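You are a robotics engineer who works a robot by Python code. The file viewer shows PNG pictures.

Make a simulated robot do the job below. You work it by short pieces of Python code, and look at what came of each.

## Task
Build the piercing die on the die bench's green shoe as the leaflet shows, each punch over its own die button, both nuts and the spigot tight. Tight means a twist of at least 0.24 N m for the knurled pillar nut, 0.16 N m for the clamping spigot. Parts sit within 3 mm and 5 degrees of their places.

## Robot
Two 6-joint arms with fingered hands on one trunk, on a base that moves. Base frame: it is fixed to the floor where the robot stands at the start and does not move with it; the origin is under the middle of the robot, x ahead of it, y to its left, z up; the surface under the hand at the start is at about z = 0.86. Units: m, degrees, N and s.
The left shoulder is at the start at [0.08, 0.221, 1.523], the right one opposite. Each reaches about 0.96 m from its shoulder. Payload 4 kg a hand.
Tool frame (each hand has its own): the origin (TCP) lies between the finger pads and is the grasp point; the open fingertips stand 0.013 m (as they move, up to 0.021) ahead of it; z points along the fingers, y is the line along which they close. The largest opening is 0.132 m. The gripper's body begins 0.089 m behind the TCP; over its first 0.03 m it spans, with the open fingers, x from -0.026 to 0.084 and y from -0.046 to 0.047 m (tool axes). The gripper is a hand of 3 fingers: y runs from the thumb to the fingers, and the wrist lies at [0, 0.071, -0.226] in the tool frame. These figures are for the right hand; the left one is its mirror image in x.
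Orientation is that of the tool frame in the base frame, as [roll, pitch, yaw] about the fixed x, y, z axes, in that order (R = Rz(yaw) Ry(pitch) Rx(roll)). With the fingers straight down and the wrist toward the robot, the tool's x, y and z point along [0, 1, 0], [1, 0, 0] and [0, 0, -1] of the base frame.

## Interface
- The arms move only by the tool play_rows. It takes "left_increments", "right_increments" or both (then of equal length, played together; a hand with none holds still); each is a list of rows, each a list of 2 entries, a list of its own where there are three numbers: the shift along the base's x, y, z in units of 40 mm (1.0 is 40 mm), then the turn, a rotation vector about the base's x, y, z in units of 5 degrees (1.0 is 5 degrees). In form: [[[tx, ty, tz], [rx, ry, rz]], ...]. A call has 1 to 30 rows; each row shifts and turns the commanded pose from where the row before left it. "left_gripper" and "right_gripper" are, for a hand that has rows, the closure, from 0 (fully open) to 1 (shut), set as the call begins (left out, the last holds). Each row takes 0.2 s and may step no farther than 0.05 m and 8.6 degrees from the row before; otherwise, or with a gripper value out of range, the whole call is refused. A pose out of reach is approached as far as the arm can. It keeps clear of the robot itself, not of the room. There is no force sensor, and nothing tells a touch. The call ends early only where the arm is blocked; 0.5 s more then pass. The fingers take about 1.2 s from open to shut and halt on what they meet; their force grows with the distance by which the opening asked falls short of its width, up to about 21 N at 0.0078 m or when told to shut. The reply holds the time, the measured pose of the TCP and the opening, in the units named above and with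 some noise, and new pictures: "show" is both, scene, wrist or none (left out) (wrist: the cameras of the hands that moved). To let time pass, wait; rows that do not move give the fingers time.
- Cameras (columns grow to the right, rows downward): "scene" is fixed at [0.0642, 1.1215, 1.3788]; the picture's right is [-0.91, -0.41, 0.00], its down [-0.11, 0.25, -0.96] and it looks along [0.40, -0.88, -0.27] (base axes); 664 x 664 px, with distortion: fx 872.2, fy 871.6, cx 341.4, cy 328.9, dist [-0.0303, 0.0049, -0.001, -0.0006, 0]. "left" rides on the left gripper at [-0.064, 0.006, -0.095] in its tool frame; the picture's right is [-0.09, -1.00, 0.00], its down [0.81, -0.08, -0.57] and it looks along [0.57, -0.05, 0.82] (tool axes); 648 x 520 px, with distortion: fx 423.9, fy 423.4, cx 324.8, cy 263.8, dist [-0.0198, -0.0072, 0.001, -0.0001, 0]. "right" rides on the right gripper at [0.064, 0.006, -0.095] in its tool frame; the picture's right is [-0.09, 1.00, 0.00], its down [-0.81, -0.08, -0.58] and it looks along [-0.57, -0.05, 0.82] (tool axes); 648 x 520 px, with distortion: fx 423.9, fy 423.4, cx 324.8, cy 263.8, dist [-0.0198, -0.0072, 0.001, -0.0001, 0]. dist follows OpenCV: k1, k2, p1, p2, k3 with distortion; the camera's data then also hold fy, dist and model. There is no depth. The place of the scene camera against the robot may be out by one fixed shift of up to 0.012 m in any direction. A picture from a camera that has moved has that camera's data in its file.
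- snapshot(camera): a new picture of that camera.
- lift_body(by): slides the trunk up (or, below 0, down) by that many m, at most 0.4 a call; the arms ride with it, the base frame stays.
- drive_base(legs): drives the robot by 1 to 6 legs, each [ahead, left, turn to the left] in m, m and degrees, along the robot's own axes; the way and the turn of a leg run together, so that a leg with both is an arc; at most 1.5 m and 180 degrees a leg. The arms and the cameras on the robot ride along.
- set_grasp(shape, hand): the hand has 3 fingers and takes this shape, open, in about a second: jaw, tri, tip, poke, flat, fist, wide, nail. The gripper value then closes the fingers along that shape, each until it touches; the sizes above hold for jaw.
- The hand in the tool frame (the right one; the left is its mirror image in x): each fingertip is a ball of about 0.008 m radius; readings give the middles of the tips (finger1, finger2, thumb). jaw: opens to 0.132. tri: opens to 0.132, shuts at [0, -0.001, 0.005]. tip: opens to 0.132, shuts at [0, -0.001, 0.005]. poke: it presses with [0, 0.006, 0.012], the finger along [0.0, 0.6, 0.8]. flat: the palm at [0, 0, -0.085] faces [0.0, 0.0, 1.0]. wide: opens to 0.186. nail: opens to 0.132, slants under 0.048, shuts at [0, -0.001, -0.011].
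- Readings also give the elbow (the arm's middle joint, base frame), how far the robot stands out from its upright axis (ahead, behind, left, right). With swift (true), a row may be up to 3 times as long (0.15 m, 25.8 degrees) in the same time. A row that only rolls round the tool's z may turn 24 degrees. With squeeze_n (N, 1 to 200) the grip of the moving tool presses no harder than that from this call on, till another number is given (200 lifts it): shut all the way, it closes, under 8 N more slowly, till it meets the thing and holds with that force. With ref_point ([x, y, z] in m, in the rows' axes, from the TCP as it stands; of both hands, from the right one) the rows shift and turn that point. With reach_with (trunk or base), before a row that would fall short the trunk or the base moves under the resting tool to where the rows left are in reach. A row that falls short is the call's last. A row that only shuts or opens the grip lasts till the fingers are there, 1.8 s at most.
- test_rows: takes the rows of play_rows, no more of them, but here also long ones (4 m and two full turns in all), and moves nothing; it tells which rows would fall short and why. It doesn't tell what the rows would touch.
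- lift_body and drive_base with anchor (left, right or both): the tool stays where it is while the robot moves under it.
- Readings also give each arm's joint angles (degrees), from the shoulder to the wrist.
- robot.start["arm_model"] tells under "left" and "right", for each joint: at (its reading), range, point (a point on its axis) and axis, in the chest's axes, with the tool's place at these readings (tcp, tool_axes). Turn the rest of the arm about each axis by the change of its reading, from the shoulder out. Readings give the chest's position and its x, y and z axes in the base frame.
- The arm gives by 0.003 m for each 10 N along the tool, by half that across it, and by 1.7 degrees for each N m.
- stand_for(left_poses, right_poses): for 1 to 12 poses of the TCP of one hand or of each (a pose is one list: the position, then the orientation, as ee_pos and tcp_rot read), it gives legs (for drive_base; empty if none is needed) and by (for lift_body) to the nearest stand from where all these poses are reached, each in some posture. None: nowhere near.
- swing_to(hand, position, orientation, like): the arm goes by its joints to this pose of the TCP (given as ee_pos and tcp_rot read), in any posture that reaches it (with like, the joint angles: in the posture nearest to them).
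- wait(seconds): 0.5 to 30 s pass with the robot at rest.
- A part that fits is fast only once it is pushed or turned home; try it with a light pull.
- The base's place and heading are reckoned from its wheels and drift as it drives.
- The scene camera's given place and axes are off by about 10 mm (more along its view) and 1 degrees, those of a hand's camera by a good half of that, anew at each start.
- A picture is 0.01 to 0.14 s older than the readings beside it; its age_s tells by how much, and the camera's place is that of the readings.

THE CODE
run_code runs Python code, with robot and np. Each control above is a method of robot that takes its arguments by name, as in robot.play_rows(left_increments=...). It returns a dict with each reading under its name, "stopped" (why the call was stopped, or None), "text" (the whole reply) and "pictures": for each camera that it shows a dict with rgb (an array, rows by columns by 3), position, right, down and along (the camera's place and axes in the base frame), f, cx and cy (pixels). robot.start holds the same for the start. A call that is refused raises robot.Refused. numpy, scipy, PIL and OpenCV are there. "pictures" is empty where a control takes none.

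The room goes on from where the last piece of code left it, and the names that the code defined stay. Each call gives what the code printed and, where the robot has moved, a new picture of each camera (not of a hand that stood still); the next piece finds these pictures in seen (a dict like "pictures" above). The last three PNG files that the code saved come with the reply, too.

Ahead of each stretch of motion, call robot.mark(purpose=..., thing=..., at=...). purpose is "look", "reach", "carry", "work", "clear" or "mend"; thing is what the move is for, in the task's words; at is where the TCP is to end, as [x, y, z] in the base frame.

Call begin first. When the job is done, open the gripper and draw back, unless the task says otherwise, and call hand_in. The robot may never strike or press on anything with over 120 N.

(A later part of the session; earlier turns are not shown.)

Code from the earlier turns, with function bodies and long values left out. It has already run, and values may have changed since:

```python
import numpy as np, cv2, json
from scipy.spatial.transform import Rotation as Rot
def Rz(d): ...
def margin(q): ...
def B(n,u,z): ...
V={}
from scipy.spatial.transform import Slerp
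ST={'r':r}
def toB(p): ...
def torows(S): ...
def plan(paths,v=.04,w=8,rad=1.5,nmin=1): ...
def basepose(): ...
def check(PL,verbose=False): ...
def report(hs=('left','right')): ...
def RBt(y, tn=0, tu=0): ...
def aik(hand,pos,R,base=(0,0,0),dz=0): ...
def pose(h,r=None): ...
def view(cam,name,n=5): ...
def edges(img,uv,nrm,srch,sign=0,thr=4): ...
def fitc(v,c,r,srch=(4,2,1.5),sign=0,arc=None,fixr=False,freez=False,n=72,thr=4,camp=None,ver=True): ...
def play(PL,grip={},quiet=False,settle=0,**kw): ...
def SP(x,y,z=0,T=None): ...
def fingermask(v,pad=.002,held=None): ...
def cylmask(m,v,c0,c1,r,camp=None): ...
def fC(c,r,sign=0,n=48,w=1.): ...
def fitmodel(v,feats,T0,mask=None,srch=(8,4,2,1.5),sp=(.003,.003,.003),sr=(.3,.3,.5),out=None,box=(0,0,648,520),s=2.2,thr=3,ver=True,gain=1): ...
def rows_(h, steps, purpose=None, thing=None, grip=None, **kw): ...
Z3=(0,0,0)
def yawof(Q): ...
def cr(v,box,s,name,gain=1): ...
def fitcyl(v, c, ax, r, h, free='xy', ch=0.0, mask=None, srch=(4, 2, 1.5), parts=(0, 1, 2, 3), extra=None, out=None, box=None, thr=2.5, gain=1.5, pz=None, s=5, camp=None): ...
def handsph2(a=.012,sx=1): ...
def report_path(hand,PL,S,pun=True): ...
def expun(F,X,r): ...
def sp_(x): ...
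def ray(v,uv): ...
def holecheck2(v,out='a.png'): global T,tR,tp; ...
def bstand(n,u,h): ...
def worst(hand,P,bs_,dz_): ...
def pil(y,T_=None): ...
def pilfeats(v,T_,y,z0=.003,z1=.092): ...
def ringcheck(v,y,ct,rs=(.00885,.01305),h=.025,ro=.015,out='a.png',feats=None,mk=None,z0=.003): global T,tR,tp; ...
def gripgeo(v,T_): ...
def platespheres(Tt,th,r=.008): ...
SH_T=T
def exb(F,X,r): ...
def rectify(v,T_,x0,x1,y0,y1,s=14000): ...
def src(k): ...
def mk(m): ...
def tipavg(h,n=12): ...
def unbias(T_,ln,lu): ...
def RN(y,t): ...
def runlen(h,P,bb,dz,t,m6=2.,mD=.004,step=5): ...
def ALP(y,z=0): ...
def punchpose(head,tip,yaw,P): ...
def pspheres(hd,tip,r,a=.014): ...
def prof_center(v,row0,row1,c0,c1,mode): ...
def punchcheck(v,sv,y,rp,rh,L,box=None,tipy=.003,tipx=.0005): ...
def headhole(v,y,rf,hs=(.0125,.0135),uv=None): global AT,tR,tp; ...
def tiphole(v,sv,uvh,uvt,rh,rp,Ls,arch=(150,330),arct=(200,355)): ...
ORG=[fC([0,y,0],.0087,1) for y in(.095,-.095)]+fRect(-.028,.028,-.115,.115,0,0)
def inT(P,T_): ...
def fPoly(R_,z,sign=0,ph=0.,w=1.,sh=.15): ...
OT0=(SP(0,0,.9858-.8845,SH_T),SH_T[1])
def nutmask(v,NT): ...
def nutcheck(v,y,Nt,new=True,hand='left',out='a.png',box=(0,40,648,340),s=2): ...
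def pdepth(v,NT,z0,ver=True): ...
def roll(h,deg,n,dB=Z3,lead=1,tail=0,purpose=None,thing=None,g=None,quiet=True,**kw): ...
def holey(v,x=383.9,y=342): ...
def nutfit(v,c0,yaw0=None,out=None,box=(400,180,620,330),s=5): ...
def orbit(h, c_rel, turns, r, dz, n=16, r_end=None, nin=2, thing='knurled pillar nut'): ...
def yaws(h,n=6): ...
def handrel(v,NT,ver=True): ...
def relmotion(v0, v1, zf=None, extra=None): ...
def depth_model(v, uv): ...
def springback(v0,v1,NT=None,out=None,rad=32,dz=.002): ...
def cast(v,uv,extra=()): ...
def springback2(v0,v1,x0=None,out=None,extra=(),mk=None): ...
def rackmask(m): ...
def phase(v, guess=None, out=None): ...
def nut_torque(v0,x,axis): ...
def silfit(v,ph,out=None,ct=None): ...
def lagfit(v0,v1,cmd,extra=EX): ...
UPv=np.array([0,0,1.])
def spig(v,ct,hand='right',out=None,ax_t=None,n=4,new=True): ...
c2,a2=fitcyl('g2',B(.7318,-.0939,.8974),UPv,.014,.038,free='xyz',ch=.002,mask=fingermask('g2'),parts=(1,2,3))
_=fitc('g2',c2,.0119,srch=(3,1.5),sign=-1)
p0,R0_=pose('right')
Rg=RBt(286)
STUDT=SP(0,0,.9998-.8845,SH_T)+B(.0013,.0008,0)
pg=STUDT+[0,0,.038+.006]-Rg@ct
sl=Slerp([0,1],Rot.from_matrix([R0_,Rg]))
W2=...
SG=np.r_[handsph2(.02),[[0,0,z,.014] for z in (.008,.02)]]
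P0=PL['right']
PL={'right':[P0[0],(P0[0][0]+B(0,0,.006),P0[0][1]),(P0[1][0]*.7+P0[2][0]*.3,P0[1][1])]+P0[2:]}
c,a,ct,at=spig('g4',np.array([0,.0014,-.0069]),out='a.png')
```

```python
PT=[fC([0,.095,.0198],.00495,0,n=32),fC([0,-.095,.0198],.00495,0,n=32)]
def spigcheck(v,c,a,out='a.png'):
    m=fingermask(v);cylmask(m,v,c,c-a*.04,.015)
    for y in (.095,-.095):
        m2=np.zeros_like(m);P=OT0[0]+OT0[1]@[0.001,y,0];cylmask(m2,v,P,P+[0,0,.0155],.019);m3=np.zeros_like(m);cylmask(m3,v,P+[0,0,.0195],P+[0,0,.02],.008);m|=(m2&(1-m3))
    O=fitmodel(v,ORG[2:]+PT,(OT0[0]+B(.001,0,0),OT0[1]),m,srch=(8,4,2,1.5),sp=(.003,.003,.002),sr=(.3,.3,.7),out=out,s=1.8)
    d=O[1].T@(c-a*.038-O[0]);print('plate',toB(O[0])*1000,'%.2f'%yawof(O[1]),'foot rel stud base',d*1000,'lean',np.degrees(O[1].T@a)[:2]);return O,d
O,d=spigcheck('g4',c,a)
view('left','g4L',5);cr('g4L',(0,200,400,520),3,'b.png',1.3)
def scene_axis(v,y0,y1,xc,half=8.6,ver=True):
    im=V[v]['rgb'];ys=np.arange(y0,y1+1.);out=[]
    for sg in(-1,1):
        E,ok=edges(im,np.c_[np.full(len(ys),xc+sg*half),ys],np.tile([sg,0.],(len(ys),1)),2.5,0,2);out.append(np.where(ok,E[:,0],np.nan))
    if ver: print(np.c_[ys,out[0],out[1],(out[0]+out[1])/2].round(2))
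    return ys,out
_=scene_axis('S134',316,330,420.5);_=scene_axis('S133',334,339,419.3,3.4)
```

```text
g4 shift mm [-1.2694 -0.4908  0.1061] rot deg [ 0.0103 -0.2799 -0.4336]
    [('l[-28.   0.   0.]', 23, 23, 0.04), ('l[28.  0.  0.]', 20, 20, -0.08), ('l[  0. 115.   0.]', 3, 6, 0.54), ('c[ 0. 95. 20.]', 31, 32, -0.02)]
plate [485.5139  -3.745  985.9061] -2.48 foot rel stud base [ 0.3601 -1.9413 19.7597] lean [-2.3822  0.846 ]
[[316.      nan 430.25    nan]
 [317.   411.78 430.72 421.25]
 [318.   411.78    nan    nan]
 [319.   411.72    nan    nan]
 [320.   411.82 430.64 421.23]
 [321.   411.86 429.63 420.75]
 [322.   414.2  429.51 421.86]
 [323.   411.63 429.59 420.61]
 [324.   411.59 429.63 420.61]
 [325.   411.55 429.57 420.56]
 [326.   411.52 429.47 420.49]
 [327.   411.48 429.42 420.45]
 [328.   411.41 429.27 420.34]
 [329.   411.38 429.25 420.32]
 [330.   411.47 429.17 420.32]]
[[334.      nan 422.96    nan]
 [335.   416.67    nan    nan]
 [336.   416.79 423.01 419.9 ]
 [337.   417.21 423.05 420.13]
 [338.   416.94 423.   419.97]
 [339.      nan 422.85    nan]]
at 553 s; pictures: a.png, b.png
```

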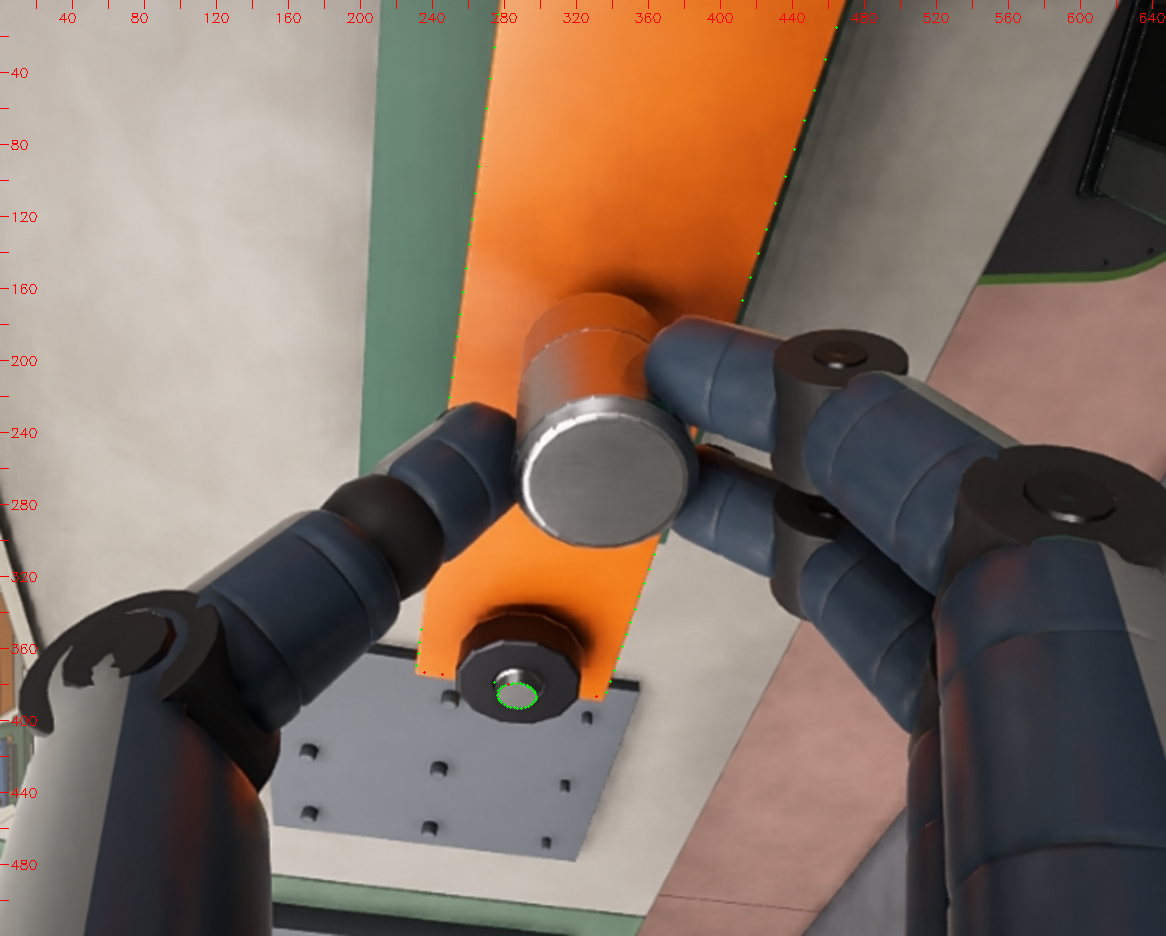

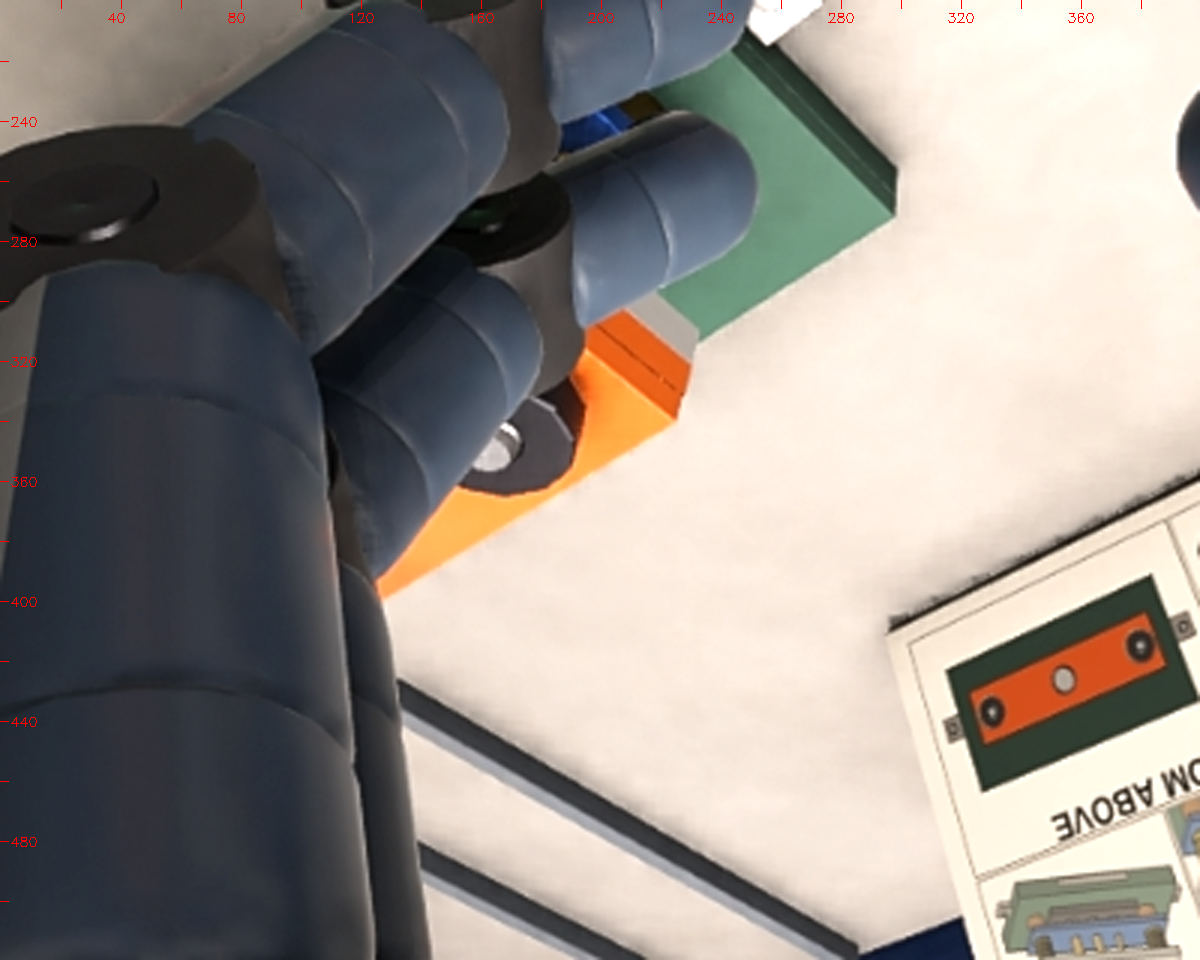

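```python
rows_('right',[([.0008,.0011,-.0005],[.3,1.2,0]),([.0006,.0007,-.001],[.3,1.0,0]),([0,0,-.0005],Z3),(Z3,Z3)],'carry','clamping spigot')
c,a,ct,at=spig('g5',ct,ax_t=at);O,d=spigcheck('g5',c,a)
view('scene','S135',10);cr('S135',(390,290,450,350),15,'b.png',1.2);_=scene_axis('S135',324,331,420)
```

```text
cmd [ 1.4  1.8 -2. ] moved [ 1.0728  2.4998 -2.2   ] now [ 488.5945   -3.8483 1037.2   ] w 0.0196 t 553.7 None
g5 top B [ 486.    -4.3 1041.8] dia 28.00 h 38.00 lean B [0.1 1.5] tool [-0.5  2.5 -4.6] lean tool [-2.2  1.2] inl 53 134 rms 0.33
g5 shift mm [-1.1192 -2.5433  0.1789] rot deg [-0.0092 -0.2222 -0.3677]
    [('l[-28.   0.   0.]', 22, 22, 0.05), ('l[28.  0.  0.]', 19, 19, -0.01), ('l[  0. 115.   0.]', 2, 5, 0.65), ('c[ 0. 95. 20.]', 31, 32, -0.05)]
plate [485.5905  -5.8016 985.9789] -2.42 foot rel stud base [ 0.3618  0.4849 17.8305] lean [0.2743 1.5345]
[[324.      nan 428.38    nan]
 [325.   410.41 428.39 419.4 ]
 [326.   410.38 428.41 419.4 ]
 [327.   410.38 428.42 419.4 ]
 [328.   410.33 428.39 419.36]
 [329.   410.32 428.37 419.35]
 [330.   410.32 428.37 419.34]
 [331.   410.37 428.32 419.34]]
at 554 s; pictures: scene, a.png, b.png
```

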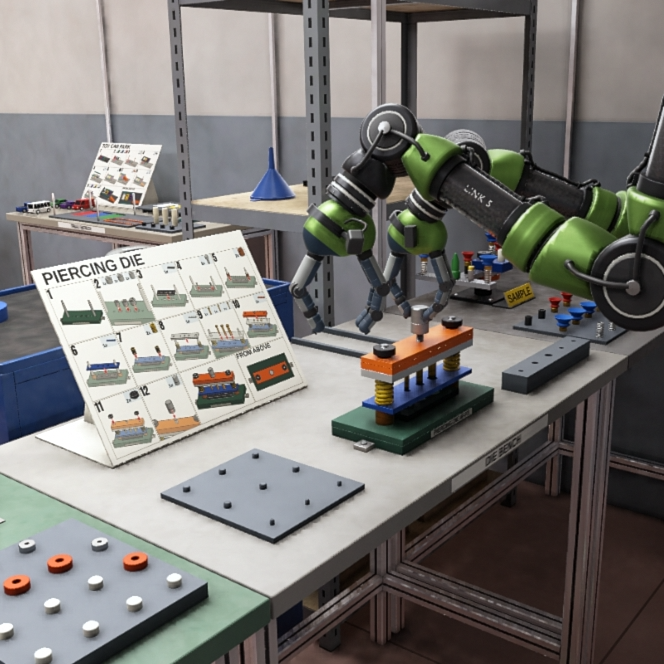

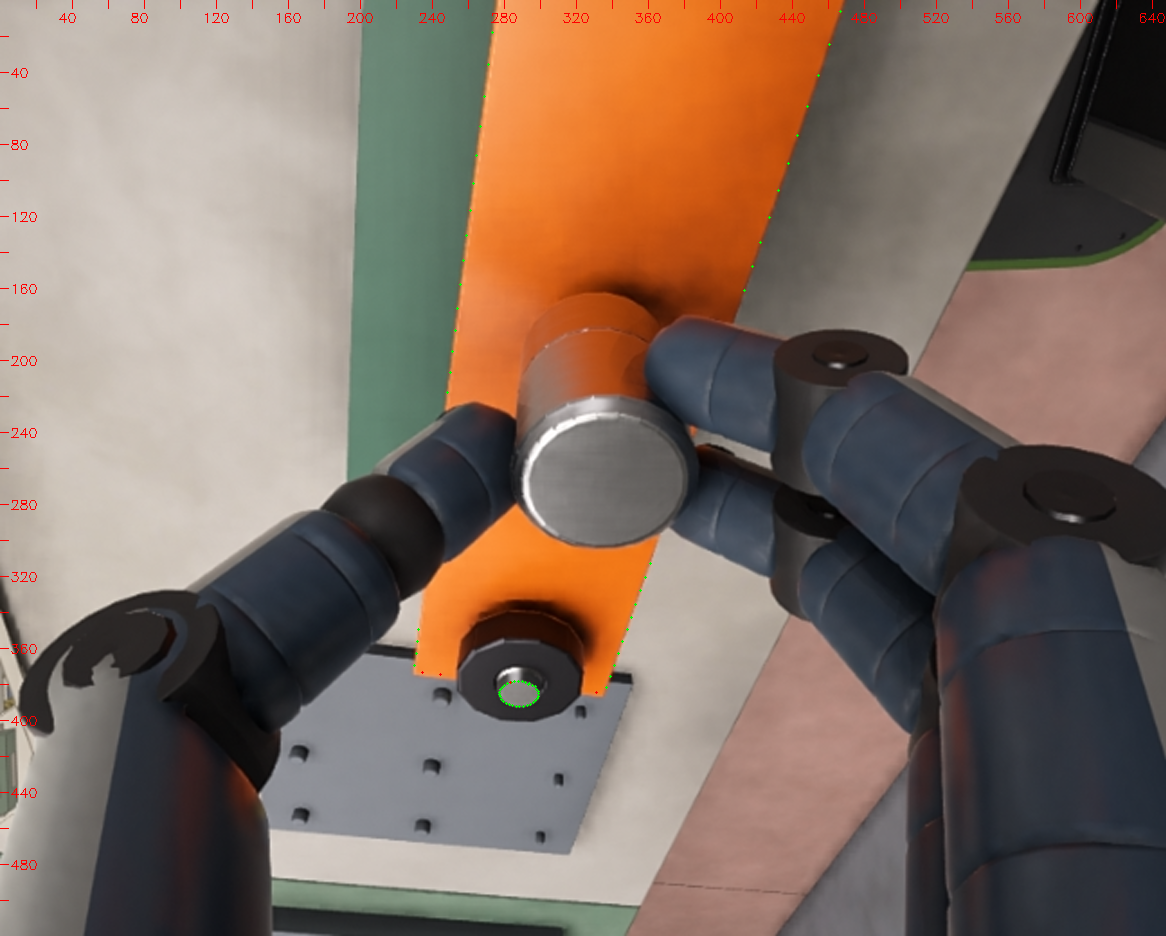

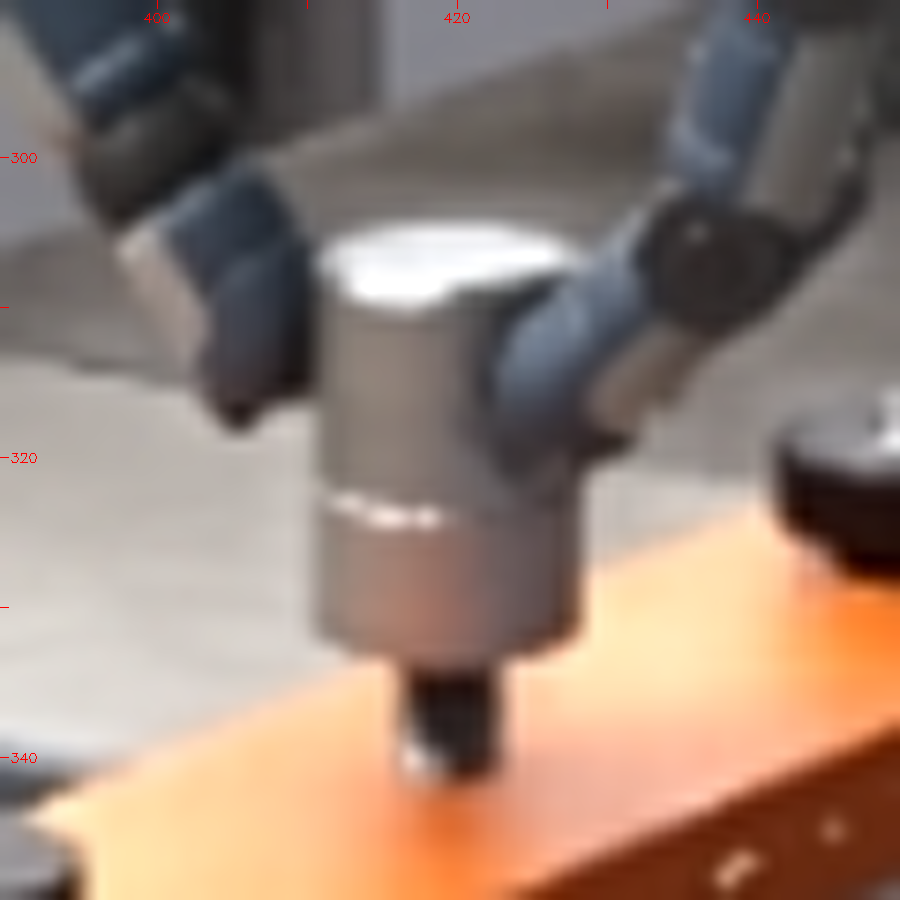

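```python
rows_('right',[([0,-.0003,-.0015],[.4,0,0]),([0,-.0003,-.002],[.3,0,0]),([0,0,-.002],Z3),([0,0,-.0015],Z3),(Z3,Z3)],'carry','clamping spigot')
c,a,ct,at=spig('g6',ct,ax_t=at,out='a.png');O,d=spigcheck('g6',c,a,None)
view('scene','S136',10);cr('S136',(390,290,450,350),15,'b.png',1.2);_=scene_axis('S136',328,334,420)
def seam(v,ylo,yhi):
    # height of the spigot's foot in the scene picture: its front lower edge
    xs=np.array([413.,414,415,424,425,426]);E,ok=edges(V[v]['rgb'],np.c_[xs,np.full(6,(ylo+yhi)/2)],np.tile([0,1.],(6,1)),(yhi-ylo)/2,1,3);print(v,'foot y',E[:,1].round(2),np.mean(E[ok,1]).round(2));return np.mean(E[ok,1])
seam('S134',328,336);seam('S135',329,337);seam('S136',333,341)
```

```text
cmd [ 0.  -0.6 -7. ] moved [ 1.0505  0.3412 -7.    ] now [ 489.645   -3.507 1030.2  ] w 0.0196 t 554.8 None
g6 top B [ 486.3   -2.5 1035.3] dia 28.00 h 38.00 lean B [0.3 0.7] tool [-0.7  2.6 -4.5] lean tool [-2.3  1.2] inl 50 134 rms 0.33
g6 shift mm [-1.0482 -0.1952  0.2754] rot deg [ 0.0416 -0.2121 -0.4773]
    [('l[-28.   0.   0.]', 23, 23, 0.02), ('l[28.  0.  0.]', 19, 19, -0.07), ('l[  0. 115.   0.]', 0, 5, -1.3), ('c[ 0. 95. 20.]', 32, 32, -0.01)]
plate [485.7455  -3.4576 986.0754] -2.53 foot rel stud base [ 0.4219  0.5451 11.1888] lean [0.4489 0.7762]
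[[328.   410.34 428.38 419.36]
 [329.   410.38 428.38 419.38]
 [330.   410.39 428.38 419.38]
 [331.   410.31 428.37 419.34]
 [332.   410.31 428.36 419.34]
 [333.   410.31 428.35 419.33]
 [334.   410.33 428.35 419.34]]
S134 foot y [331.57 331.75 332.22 332.52 332.45 332.31] 332.14
S135 foot y [333.35 333.46 333.51 333.46 333.38 333.  ] 333.36
S136 foot y [336.71 337.03 337.34 337.38 337.18 336.85] 337.08
at 555 s; pictures: scene, right, a.png, b.png
```

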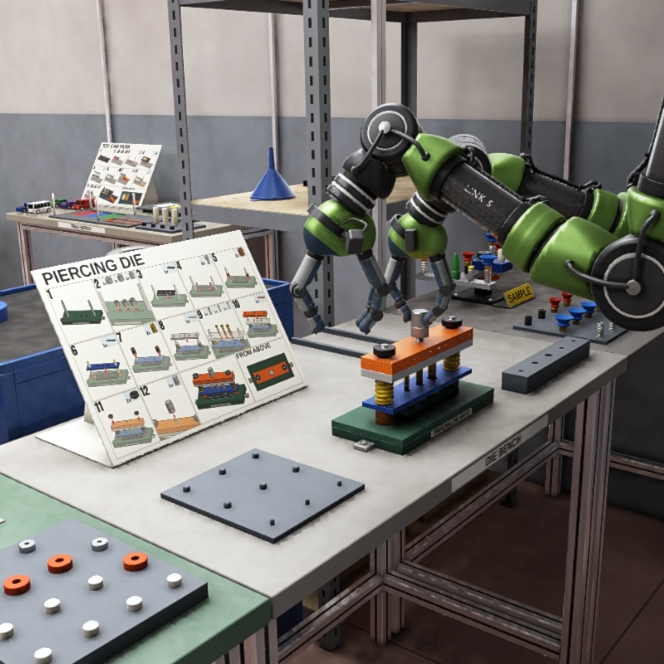

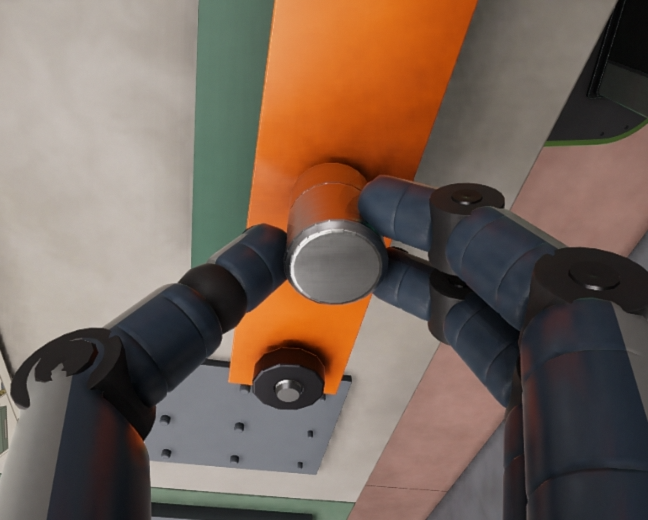

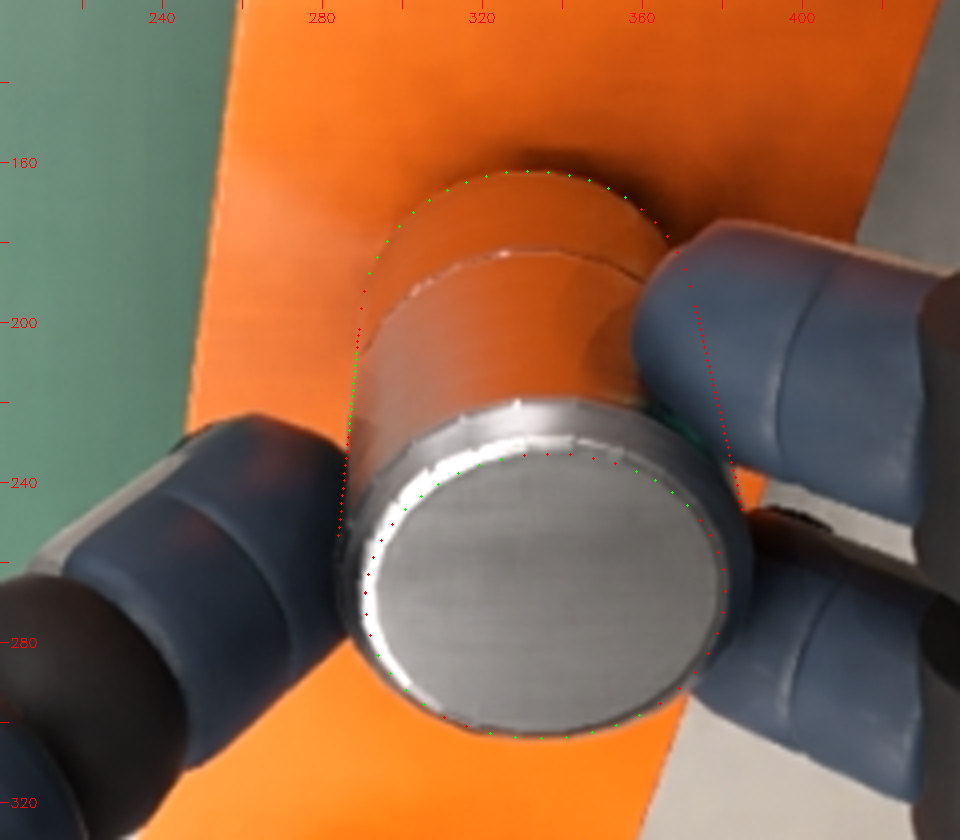

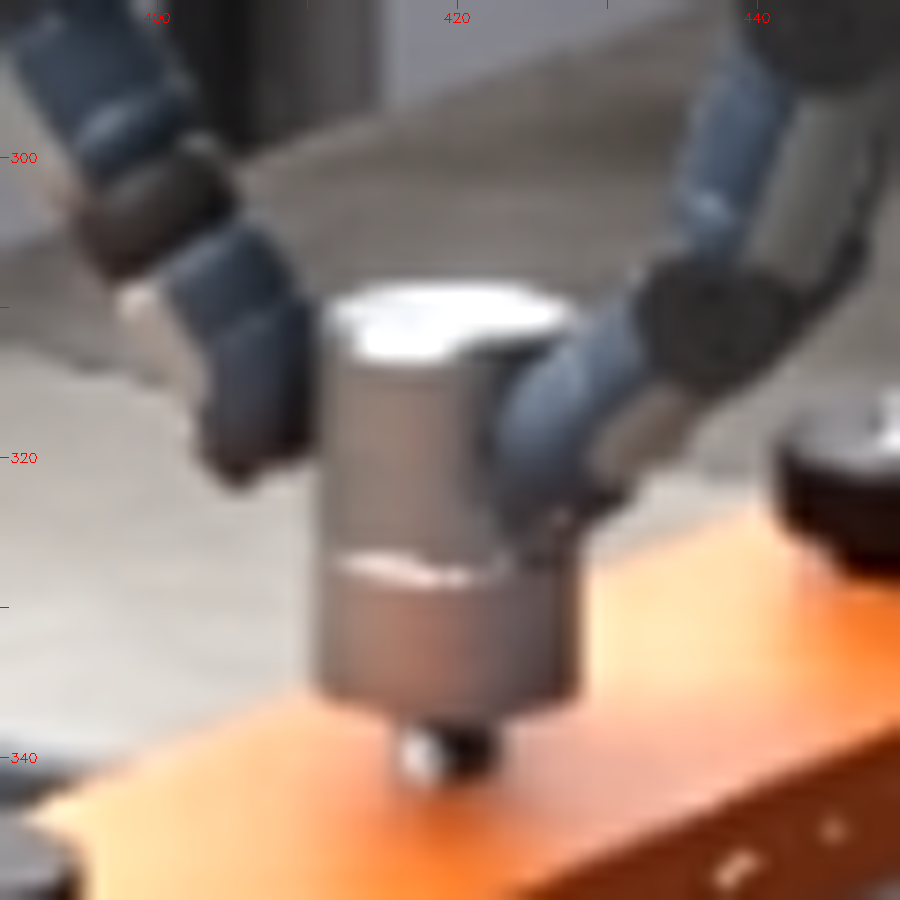

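```python
rows_('right',[([0,0,-.0015],Z3),([0,0,-.002],Z3),([0,0,-.0015],Z3),(Z3,Z3)],'carry','clamping spigot')
c,a,ct,at=spig('g7',ct,ax_t=at,out='a.png');O,d=spigcheck('g7',c,a,None)
view('scene','S137',10);cr('S137',(390,295,450,355),15,'b.png',1.2);seam('S137',335,343)
```

```text
cmd [ 0.  0. -5.] moved [-0.8112 -0.4919 -1.5   ] now [ 488.8338   -3.999  1028.7   ] w 0.0209 t 555.7 None
g7 top B [ 486.6   -2.4 1034.5] dia 28.00 h 38.00 lean B [-1.1  1.4] tool [-0.4  3.1 -5.8] lean tool [-3.3  2.3] inl 51 134 rms 0.36
g7 shift mm [ 0.1839 -0.2049  0.586 ] rot deg [ 0.08   -0.2311 -0.4072]
    [('l[-28.   0.   0.]', 24, 24, 0.02), ('l[28.  0.  0.]', 19, 19, -0.02), ('l[  0. 115.   0.]', 1, 6, 0.84), ('c[ 0. 95. 20.]', 32, 32, -0.02)]
plate [486.9764  -3.5113 986.386 ] -2.46 foot rel stud base [ 0.3899  0.2119 10.1238] lean [-0.9435  1.3882]
S137 foot y [338.22 338.51 338.58 338.66 338.53 338.41] 338.48
at 556 s; pictures: scene, a.png, b.png
```

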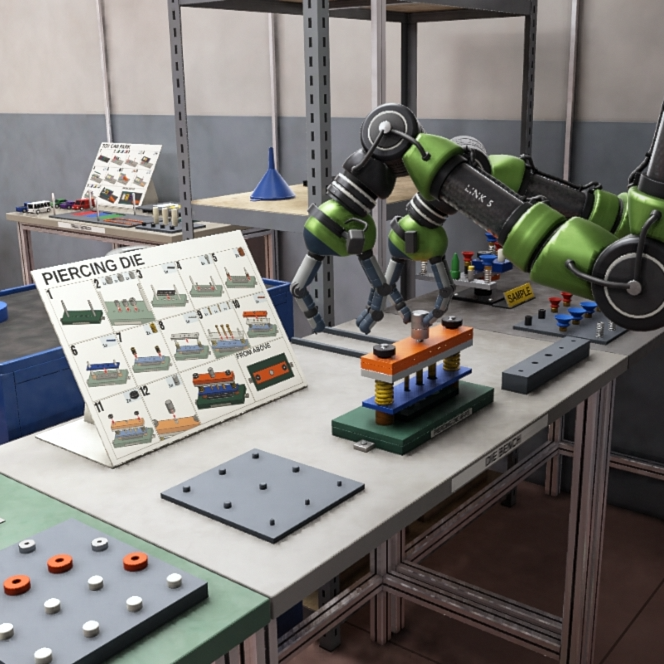

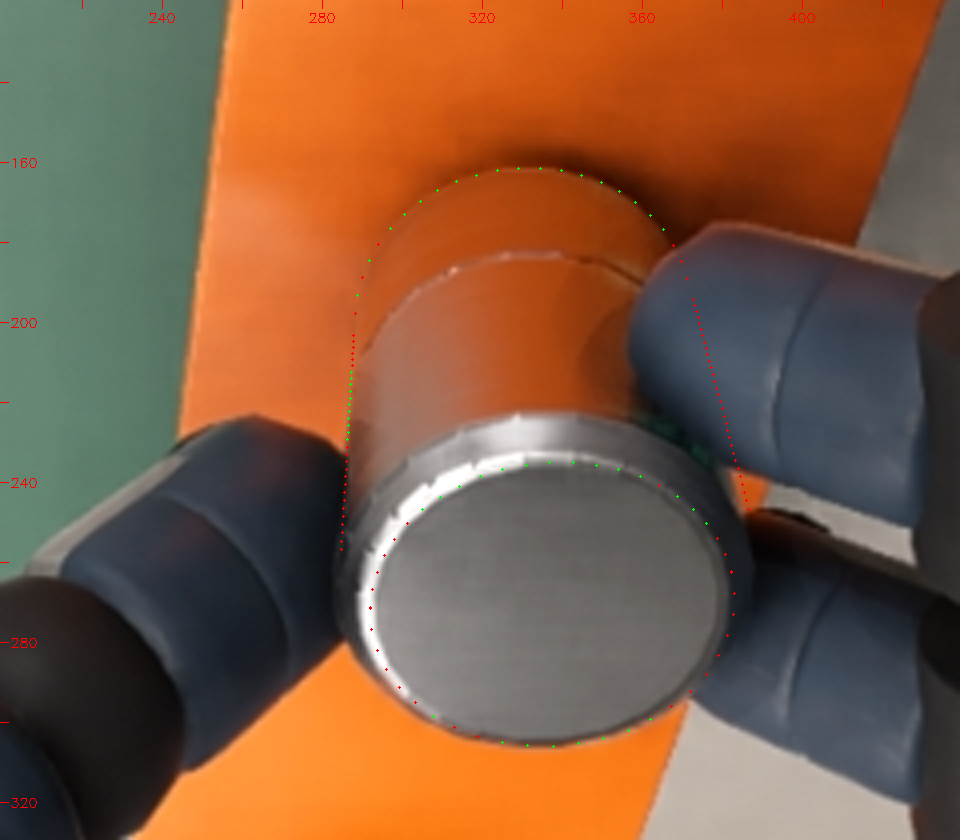

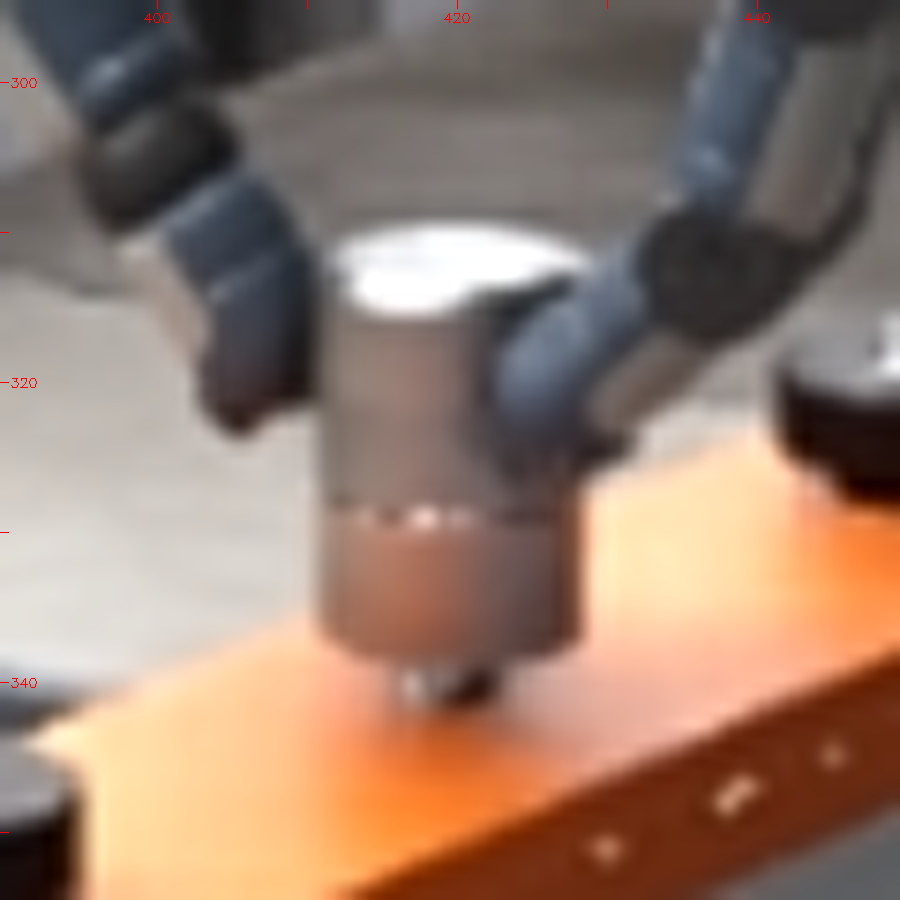

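```python
def turn_rows(h,off_tool,deg,n,dz=0.):
    p,R=pose(h);r0=toB(-(R@np.array(off_tool)));r0[2]=0;P=[Rz(deg*k/n)@r0 for k in range(n+1)]
    return [(P[k+1]-P[k]+[0,0,dz/n],[0,0,deg/n]) for k in range(n)]
def trows(h,st): return robot.test_rows(**{h+'_increments':[[list(map(float,B(*d)/.04)),list(map(float,B(*a)/5))] for d,a in st]})['text']
st=turn_rows('right',[0,.002,0],-64,8,-.0002);t=trows('right',st);print(t[:300])
b,dz_=basepose();p,R=pose('right');pl,Rl=pose('left')
for y in (250,235,222): 
    Rr=Rz(y-286)@R;print(y,np.linalg.norm((p+Rr@[0,.071,-.226])-(pl+Rl@[0,.071,-.226])),aik('right',p,Rr,b,dz_).round())
print(toB(np.array(ST['r']['left_elbow'])),toB(np.array(ST['r']['right_elbow'])))
```

```text
every row is in reach
right fingertips at the last pose, as now bent (base frame): [[0.456, -0.104, 1.02], [0.477, -0.092, 1.02], [0.484, -0.129, 1.021]]
250 0.1826010931474458 [ -30.    5.    0.  107.  -32.  -90. -124.]
235 0.16833616777474772 [ -31.    7.    0.  104.  -37.  -98. -111.]
222 0.15863081311735303 [ -31.    9.    0.  101.  -40. -105. -101.]
[0.0907 0.1809 1.1685] [ 0.1628 -0.2276  1.1709]
at 556 s; pictures: scene
```

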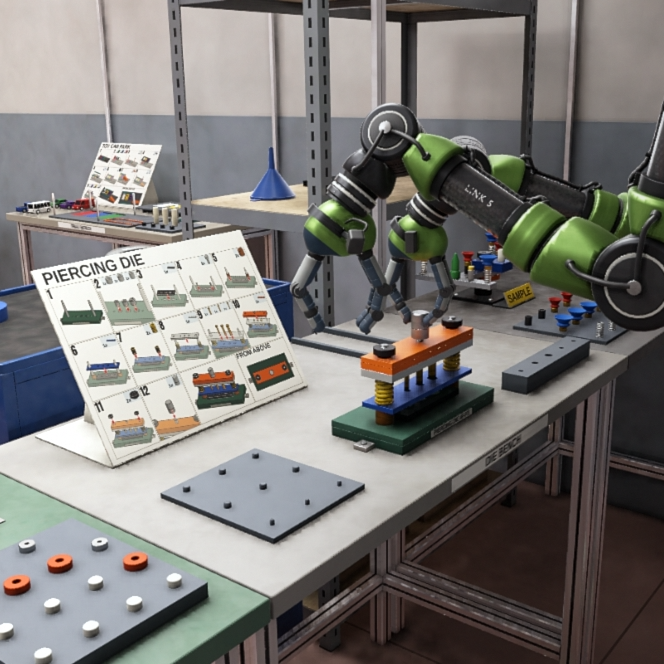

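```python
st=turn_rows('right',[0,.002,0],-64,8,-.0002)
rows_('right',st,'work','clamping spigot')
c,a,ct,at=spig('g8',ct,ax_t=at,out='a.png');report(['right'])
view('scene','S138',10);cr('S138',(390,295,450,355),15,'b.png',1.2);seam('S138',335,343);_=scene_axis('S138',330,335,419.5)
```

```text
cmd [-0.5865 -2.0361 -0.2   ] moved [-1.2147 -2.3269 -1.1   ] now [ 487.6191   -6.3259 1027.6   ] w 0.0215 t 557.9 None
g8 top B [ 488.    -3.1 1032.8] dia 28.00 h 38.00 lean B [1.9 0.4] tool [-0.4  2.2 -5.4] lean tool [-3.7  0.8] inl 62 134 rms 0.27
right B [ 0.4892 -0.0048  1.0274] byaw 222.21 z [ 0.005   0.0469 -0.9989] w 0.0215 [-31.1, 8.4, 0.0, 101.2, -39.7, -104.1, -100.5]
t 557.9 stopped None base [-0.0115, -0.0526, -1.1] chest z 1.5425
S138 foot y [338.49 338.54 343.2  338.95 338.68 338.52] 338.64
[[330.   410.6  428.46 419.53]
 [331.   410.64 428.5  419.57]
 [332.   410.61 428.48 419.54]
 [333.   410.63 428.44 419.54]
 [334.   410.66 428.41 419.53]
 [335.   410.67 428.4  419.53]]
at 558 s; pictures: scene, right, a.png, b.png
```

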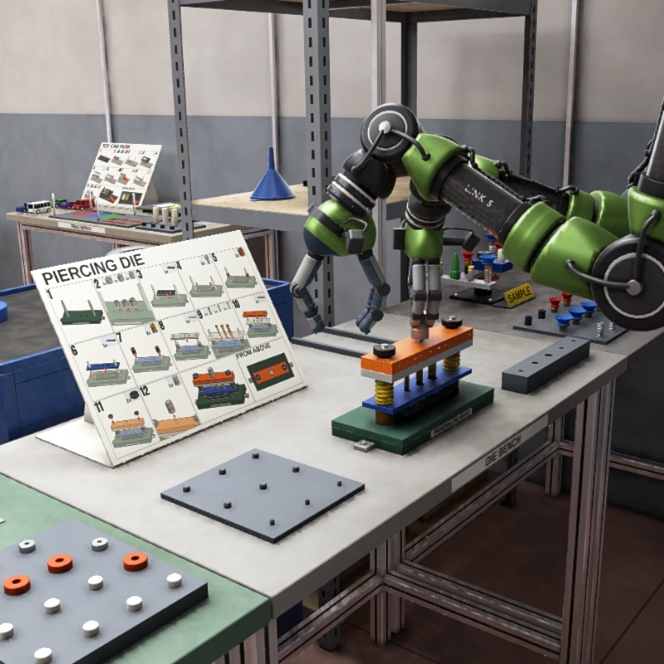

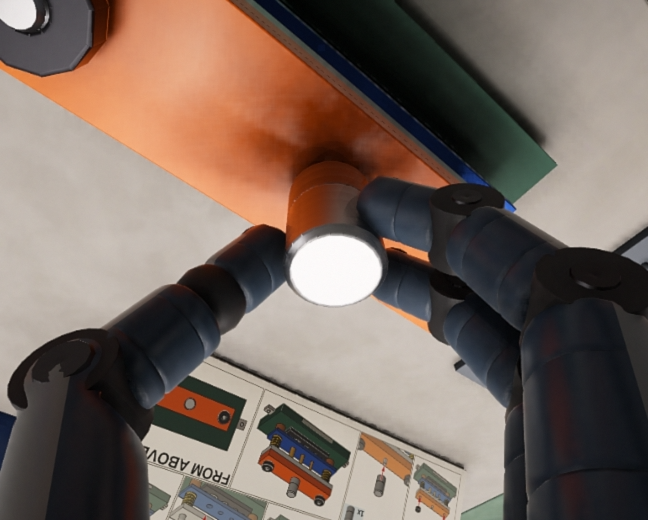

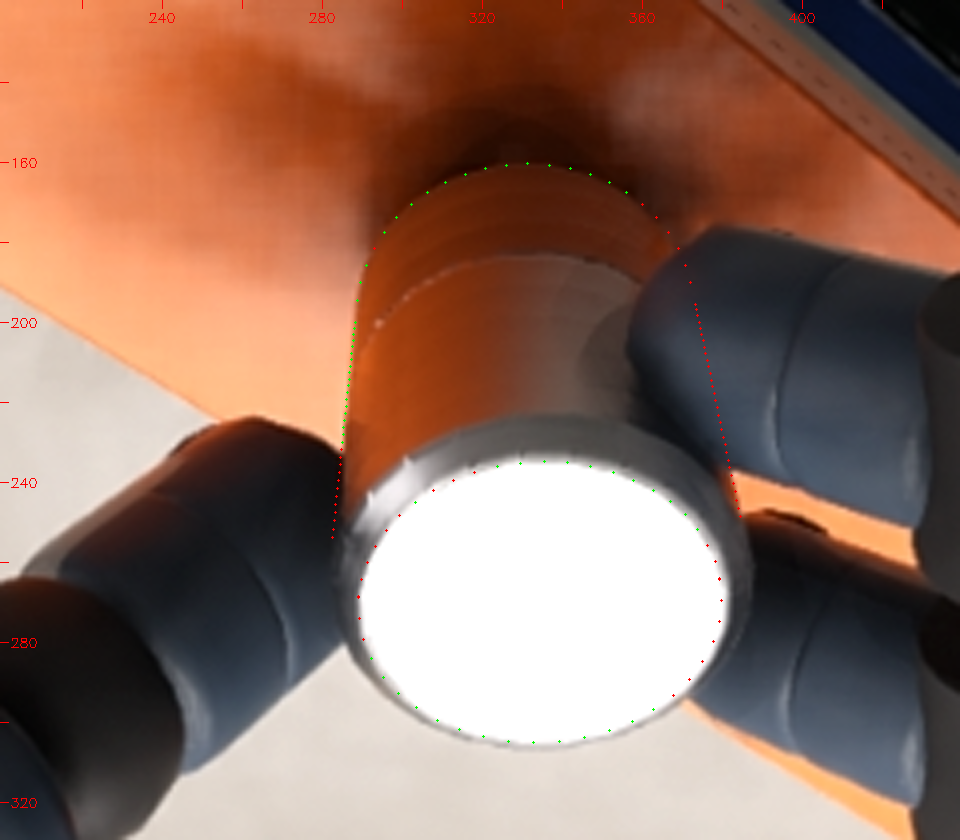

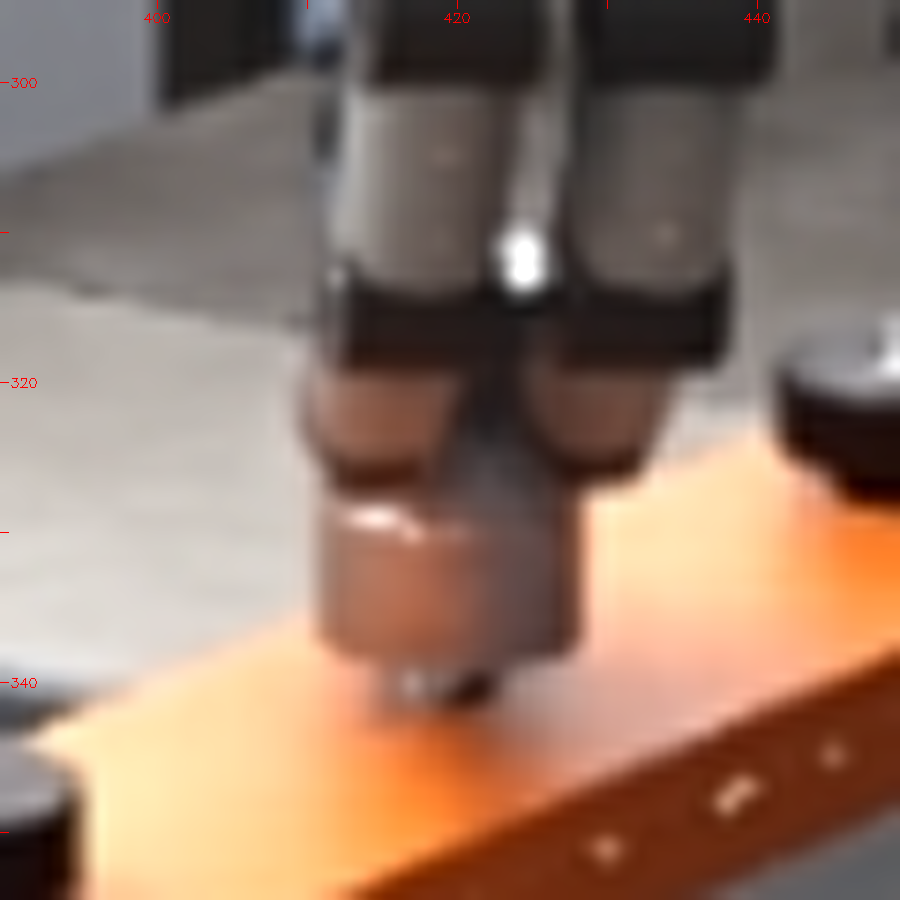

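```python
p0,R0_=pose('right');ax=p0+R0_@np.array([-.0003,.0022,0]);Rg=RBt(264);sl=Slerp([0,1],Rot.from_matrix([R0_,Rg]))
fs=np.cumsum([0.01,.07,.17,.25,.25,.17,.08]);fr=np.cumsum([.02,.1,.17,.19,.19,.19,.14]);fz=np.array([.1,.3,.55,.75,.9,1,1])
PLr=[(p0,R0_)]
for s,r_,z in zip(fs,fr,fz):
    Rk=sl(min(r_,1)).as_matrix();q=ax+Rk@np.array([0,-.0022+(.075-.0275+.0022)*s,0]);q[2]=p0[2]+.0065*z;PLr.append((q,Rk))
PL={'right':PLr};check(PL);print(robot.test_rows(right_increments=torows(PLr))['text'][:40])
b,dz_=basepose();print([round(margin(aik('right',ax+Rg@np.array([0,.075,0])+B(.02*np.cos(np.radians(a)),.02*np.sin(np.radians(a)),0),Rg,b,dz_))) for a in range(0,360,45)])
robot.mark(purpose='work',thing='clamping spigot',at=[float(x) for x in PLr[-1][0]])
play(PL,{'right':0})
view('right','g9',4);tp,tR=V['g9']['tt']
c,a,ct,at=spig('g9',tR.T@(np.r_[ax[:2],1.0328]-tp),ax_t=tR.T@UPv,new=False)
c,a=fitcyl('g9',c,UPv,.014,.038,free='xyz',ch=.002,mask=fingermask('g9',.001),srch=(3,2,1.5),parts=(1,2,3),extra=[(.0119,0,.0001,(0,2))],out='a.png',gain=1.1,box=(40,120,300,330),s=4)
view('scene','S139',10);cr('S139',(385,295,445,355),15,'b.png',1.2);seam('S139',335,342);_=scene_axis('S139',330,335,419.5);print(ST['r']['right_fingertips'])
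```

```text
right 7 margins [10, 11, 13, 16, 19, 22, 25, 28] end [ -35.   -2.    0.  114.  -31.  -87. -133.]
every row is in reach
right fingertips a
[29, 28, 26, 26, 26, 27, 28, 29]
right B [0.4389 0.0026 1.0316] byaw 263.74 z [ 0.0026 -0.0004 -1.    ] w 0.132 [-35.7, -1.9, 0.0, 113.6, -31.5, -85.8, -131.5]
t 559.8 stopped None base [-0.0115, -0.0525, -1.0] chest z 1.5422
  err mm [-1.7935  0.5624 -2.2618] deg [-0.0552 -0.1396 -0.264 ]
g9 top B [ 487.1   -1.6 1030.7] dia 28.00 h 38.00 lean B [1.8 1.3] tool [ -1.1 -48.3   1. ] lean tool [-1.5 -1.8] inl 101 134 rms 0.27
g9 top B [ 486.4   -2.2 1032. ] dia 28.00 h 38.00 lean B [0. 0.] tool [ -0.5 -47.6  -0.3] lean tool [ 0.  -0.1] inl 93 134 rms 0.26
S139 foot y [338.53 338.56 338.86 338.91 338.63 338.49] 338.66
[[330.   410.61 428.52 419.57]
 [331.   410.63 428.52 419.58]
 [332.   410.6  428.51 419.55]
 [333.   410.62 428.43 419.53]
 [334.   410.65 428.41 419.53]
 [335.   410.67 428.41 419.54]]
[[0.0116, 0.0738, 0.0048], [-0.0117, 0.0742, 0.0055], [0.0001, -0.0751, 0.0039]]
at 560 s; pictures: scene, right, a.png, b.png
```

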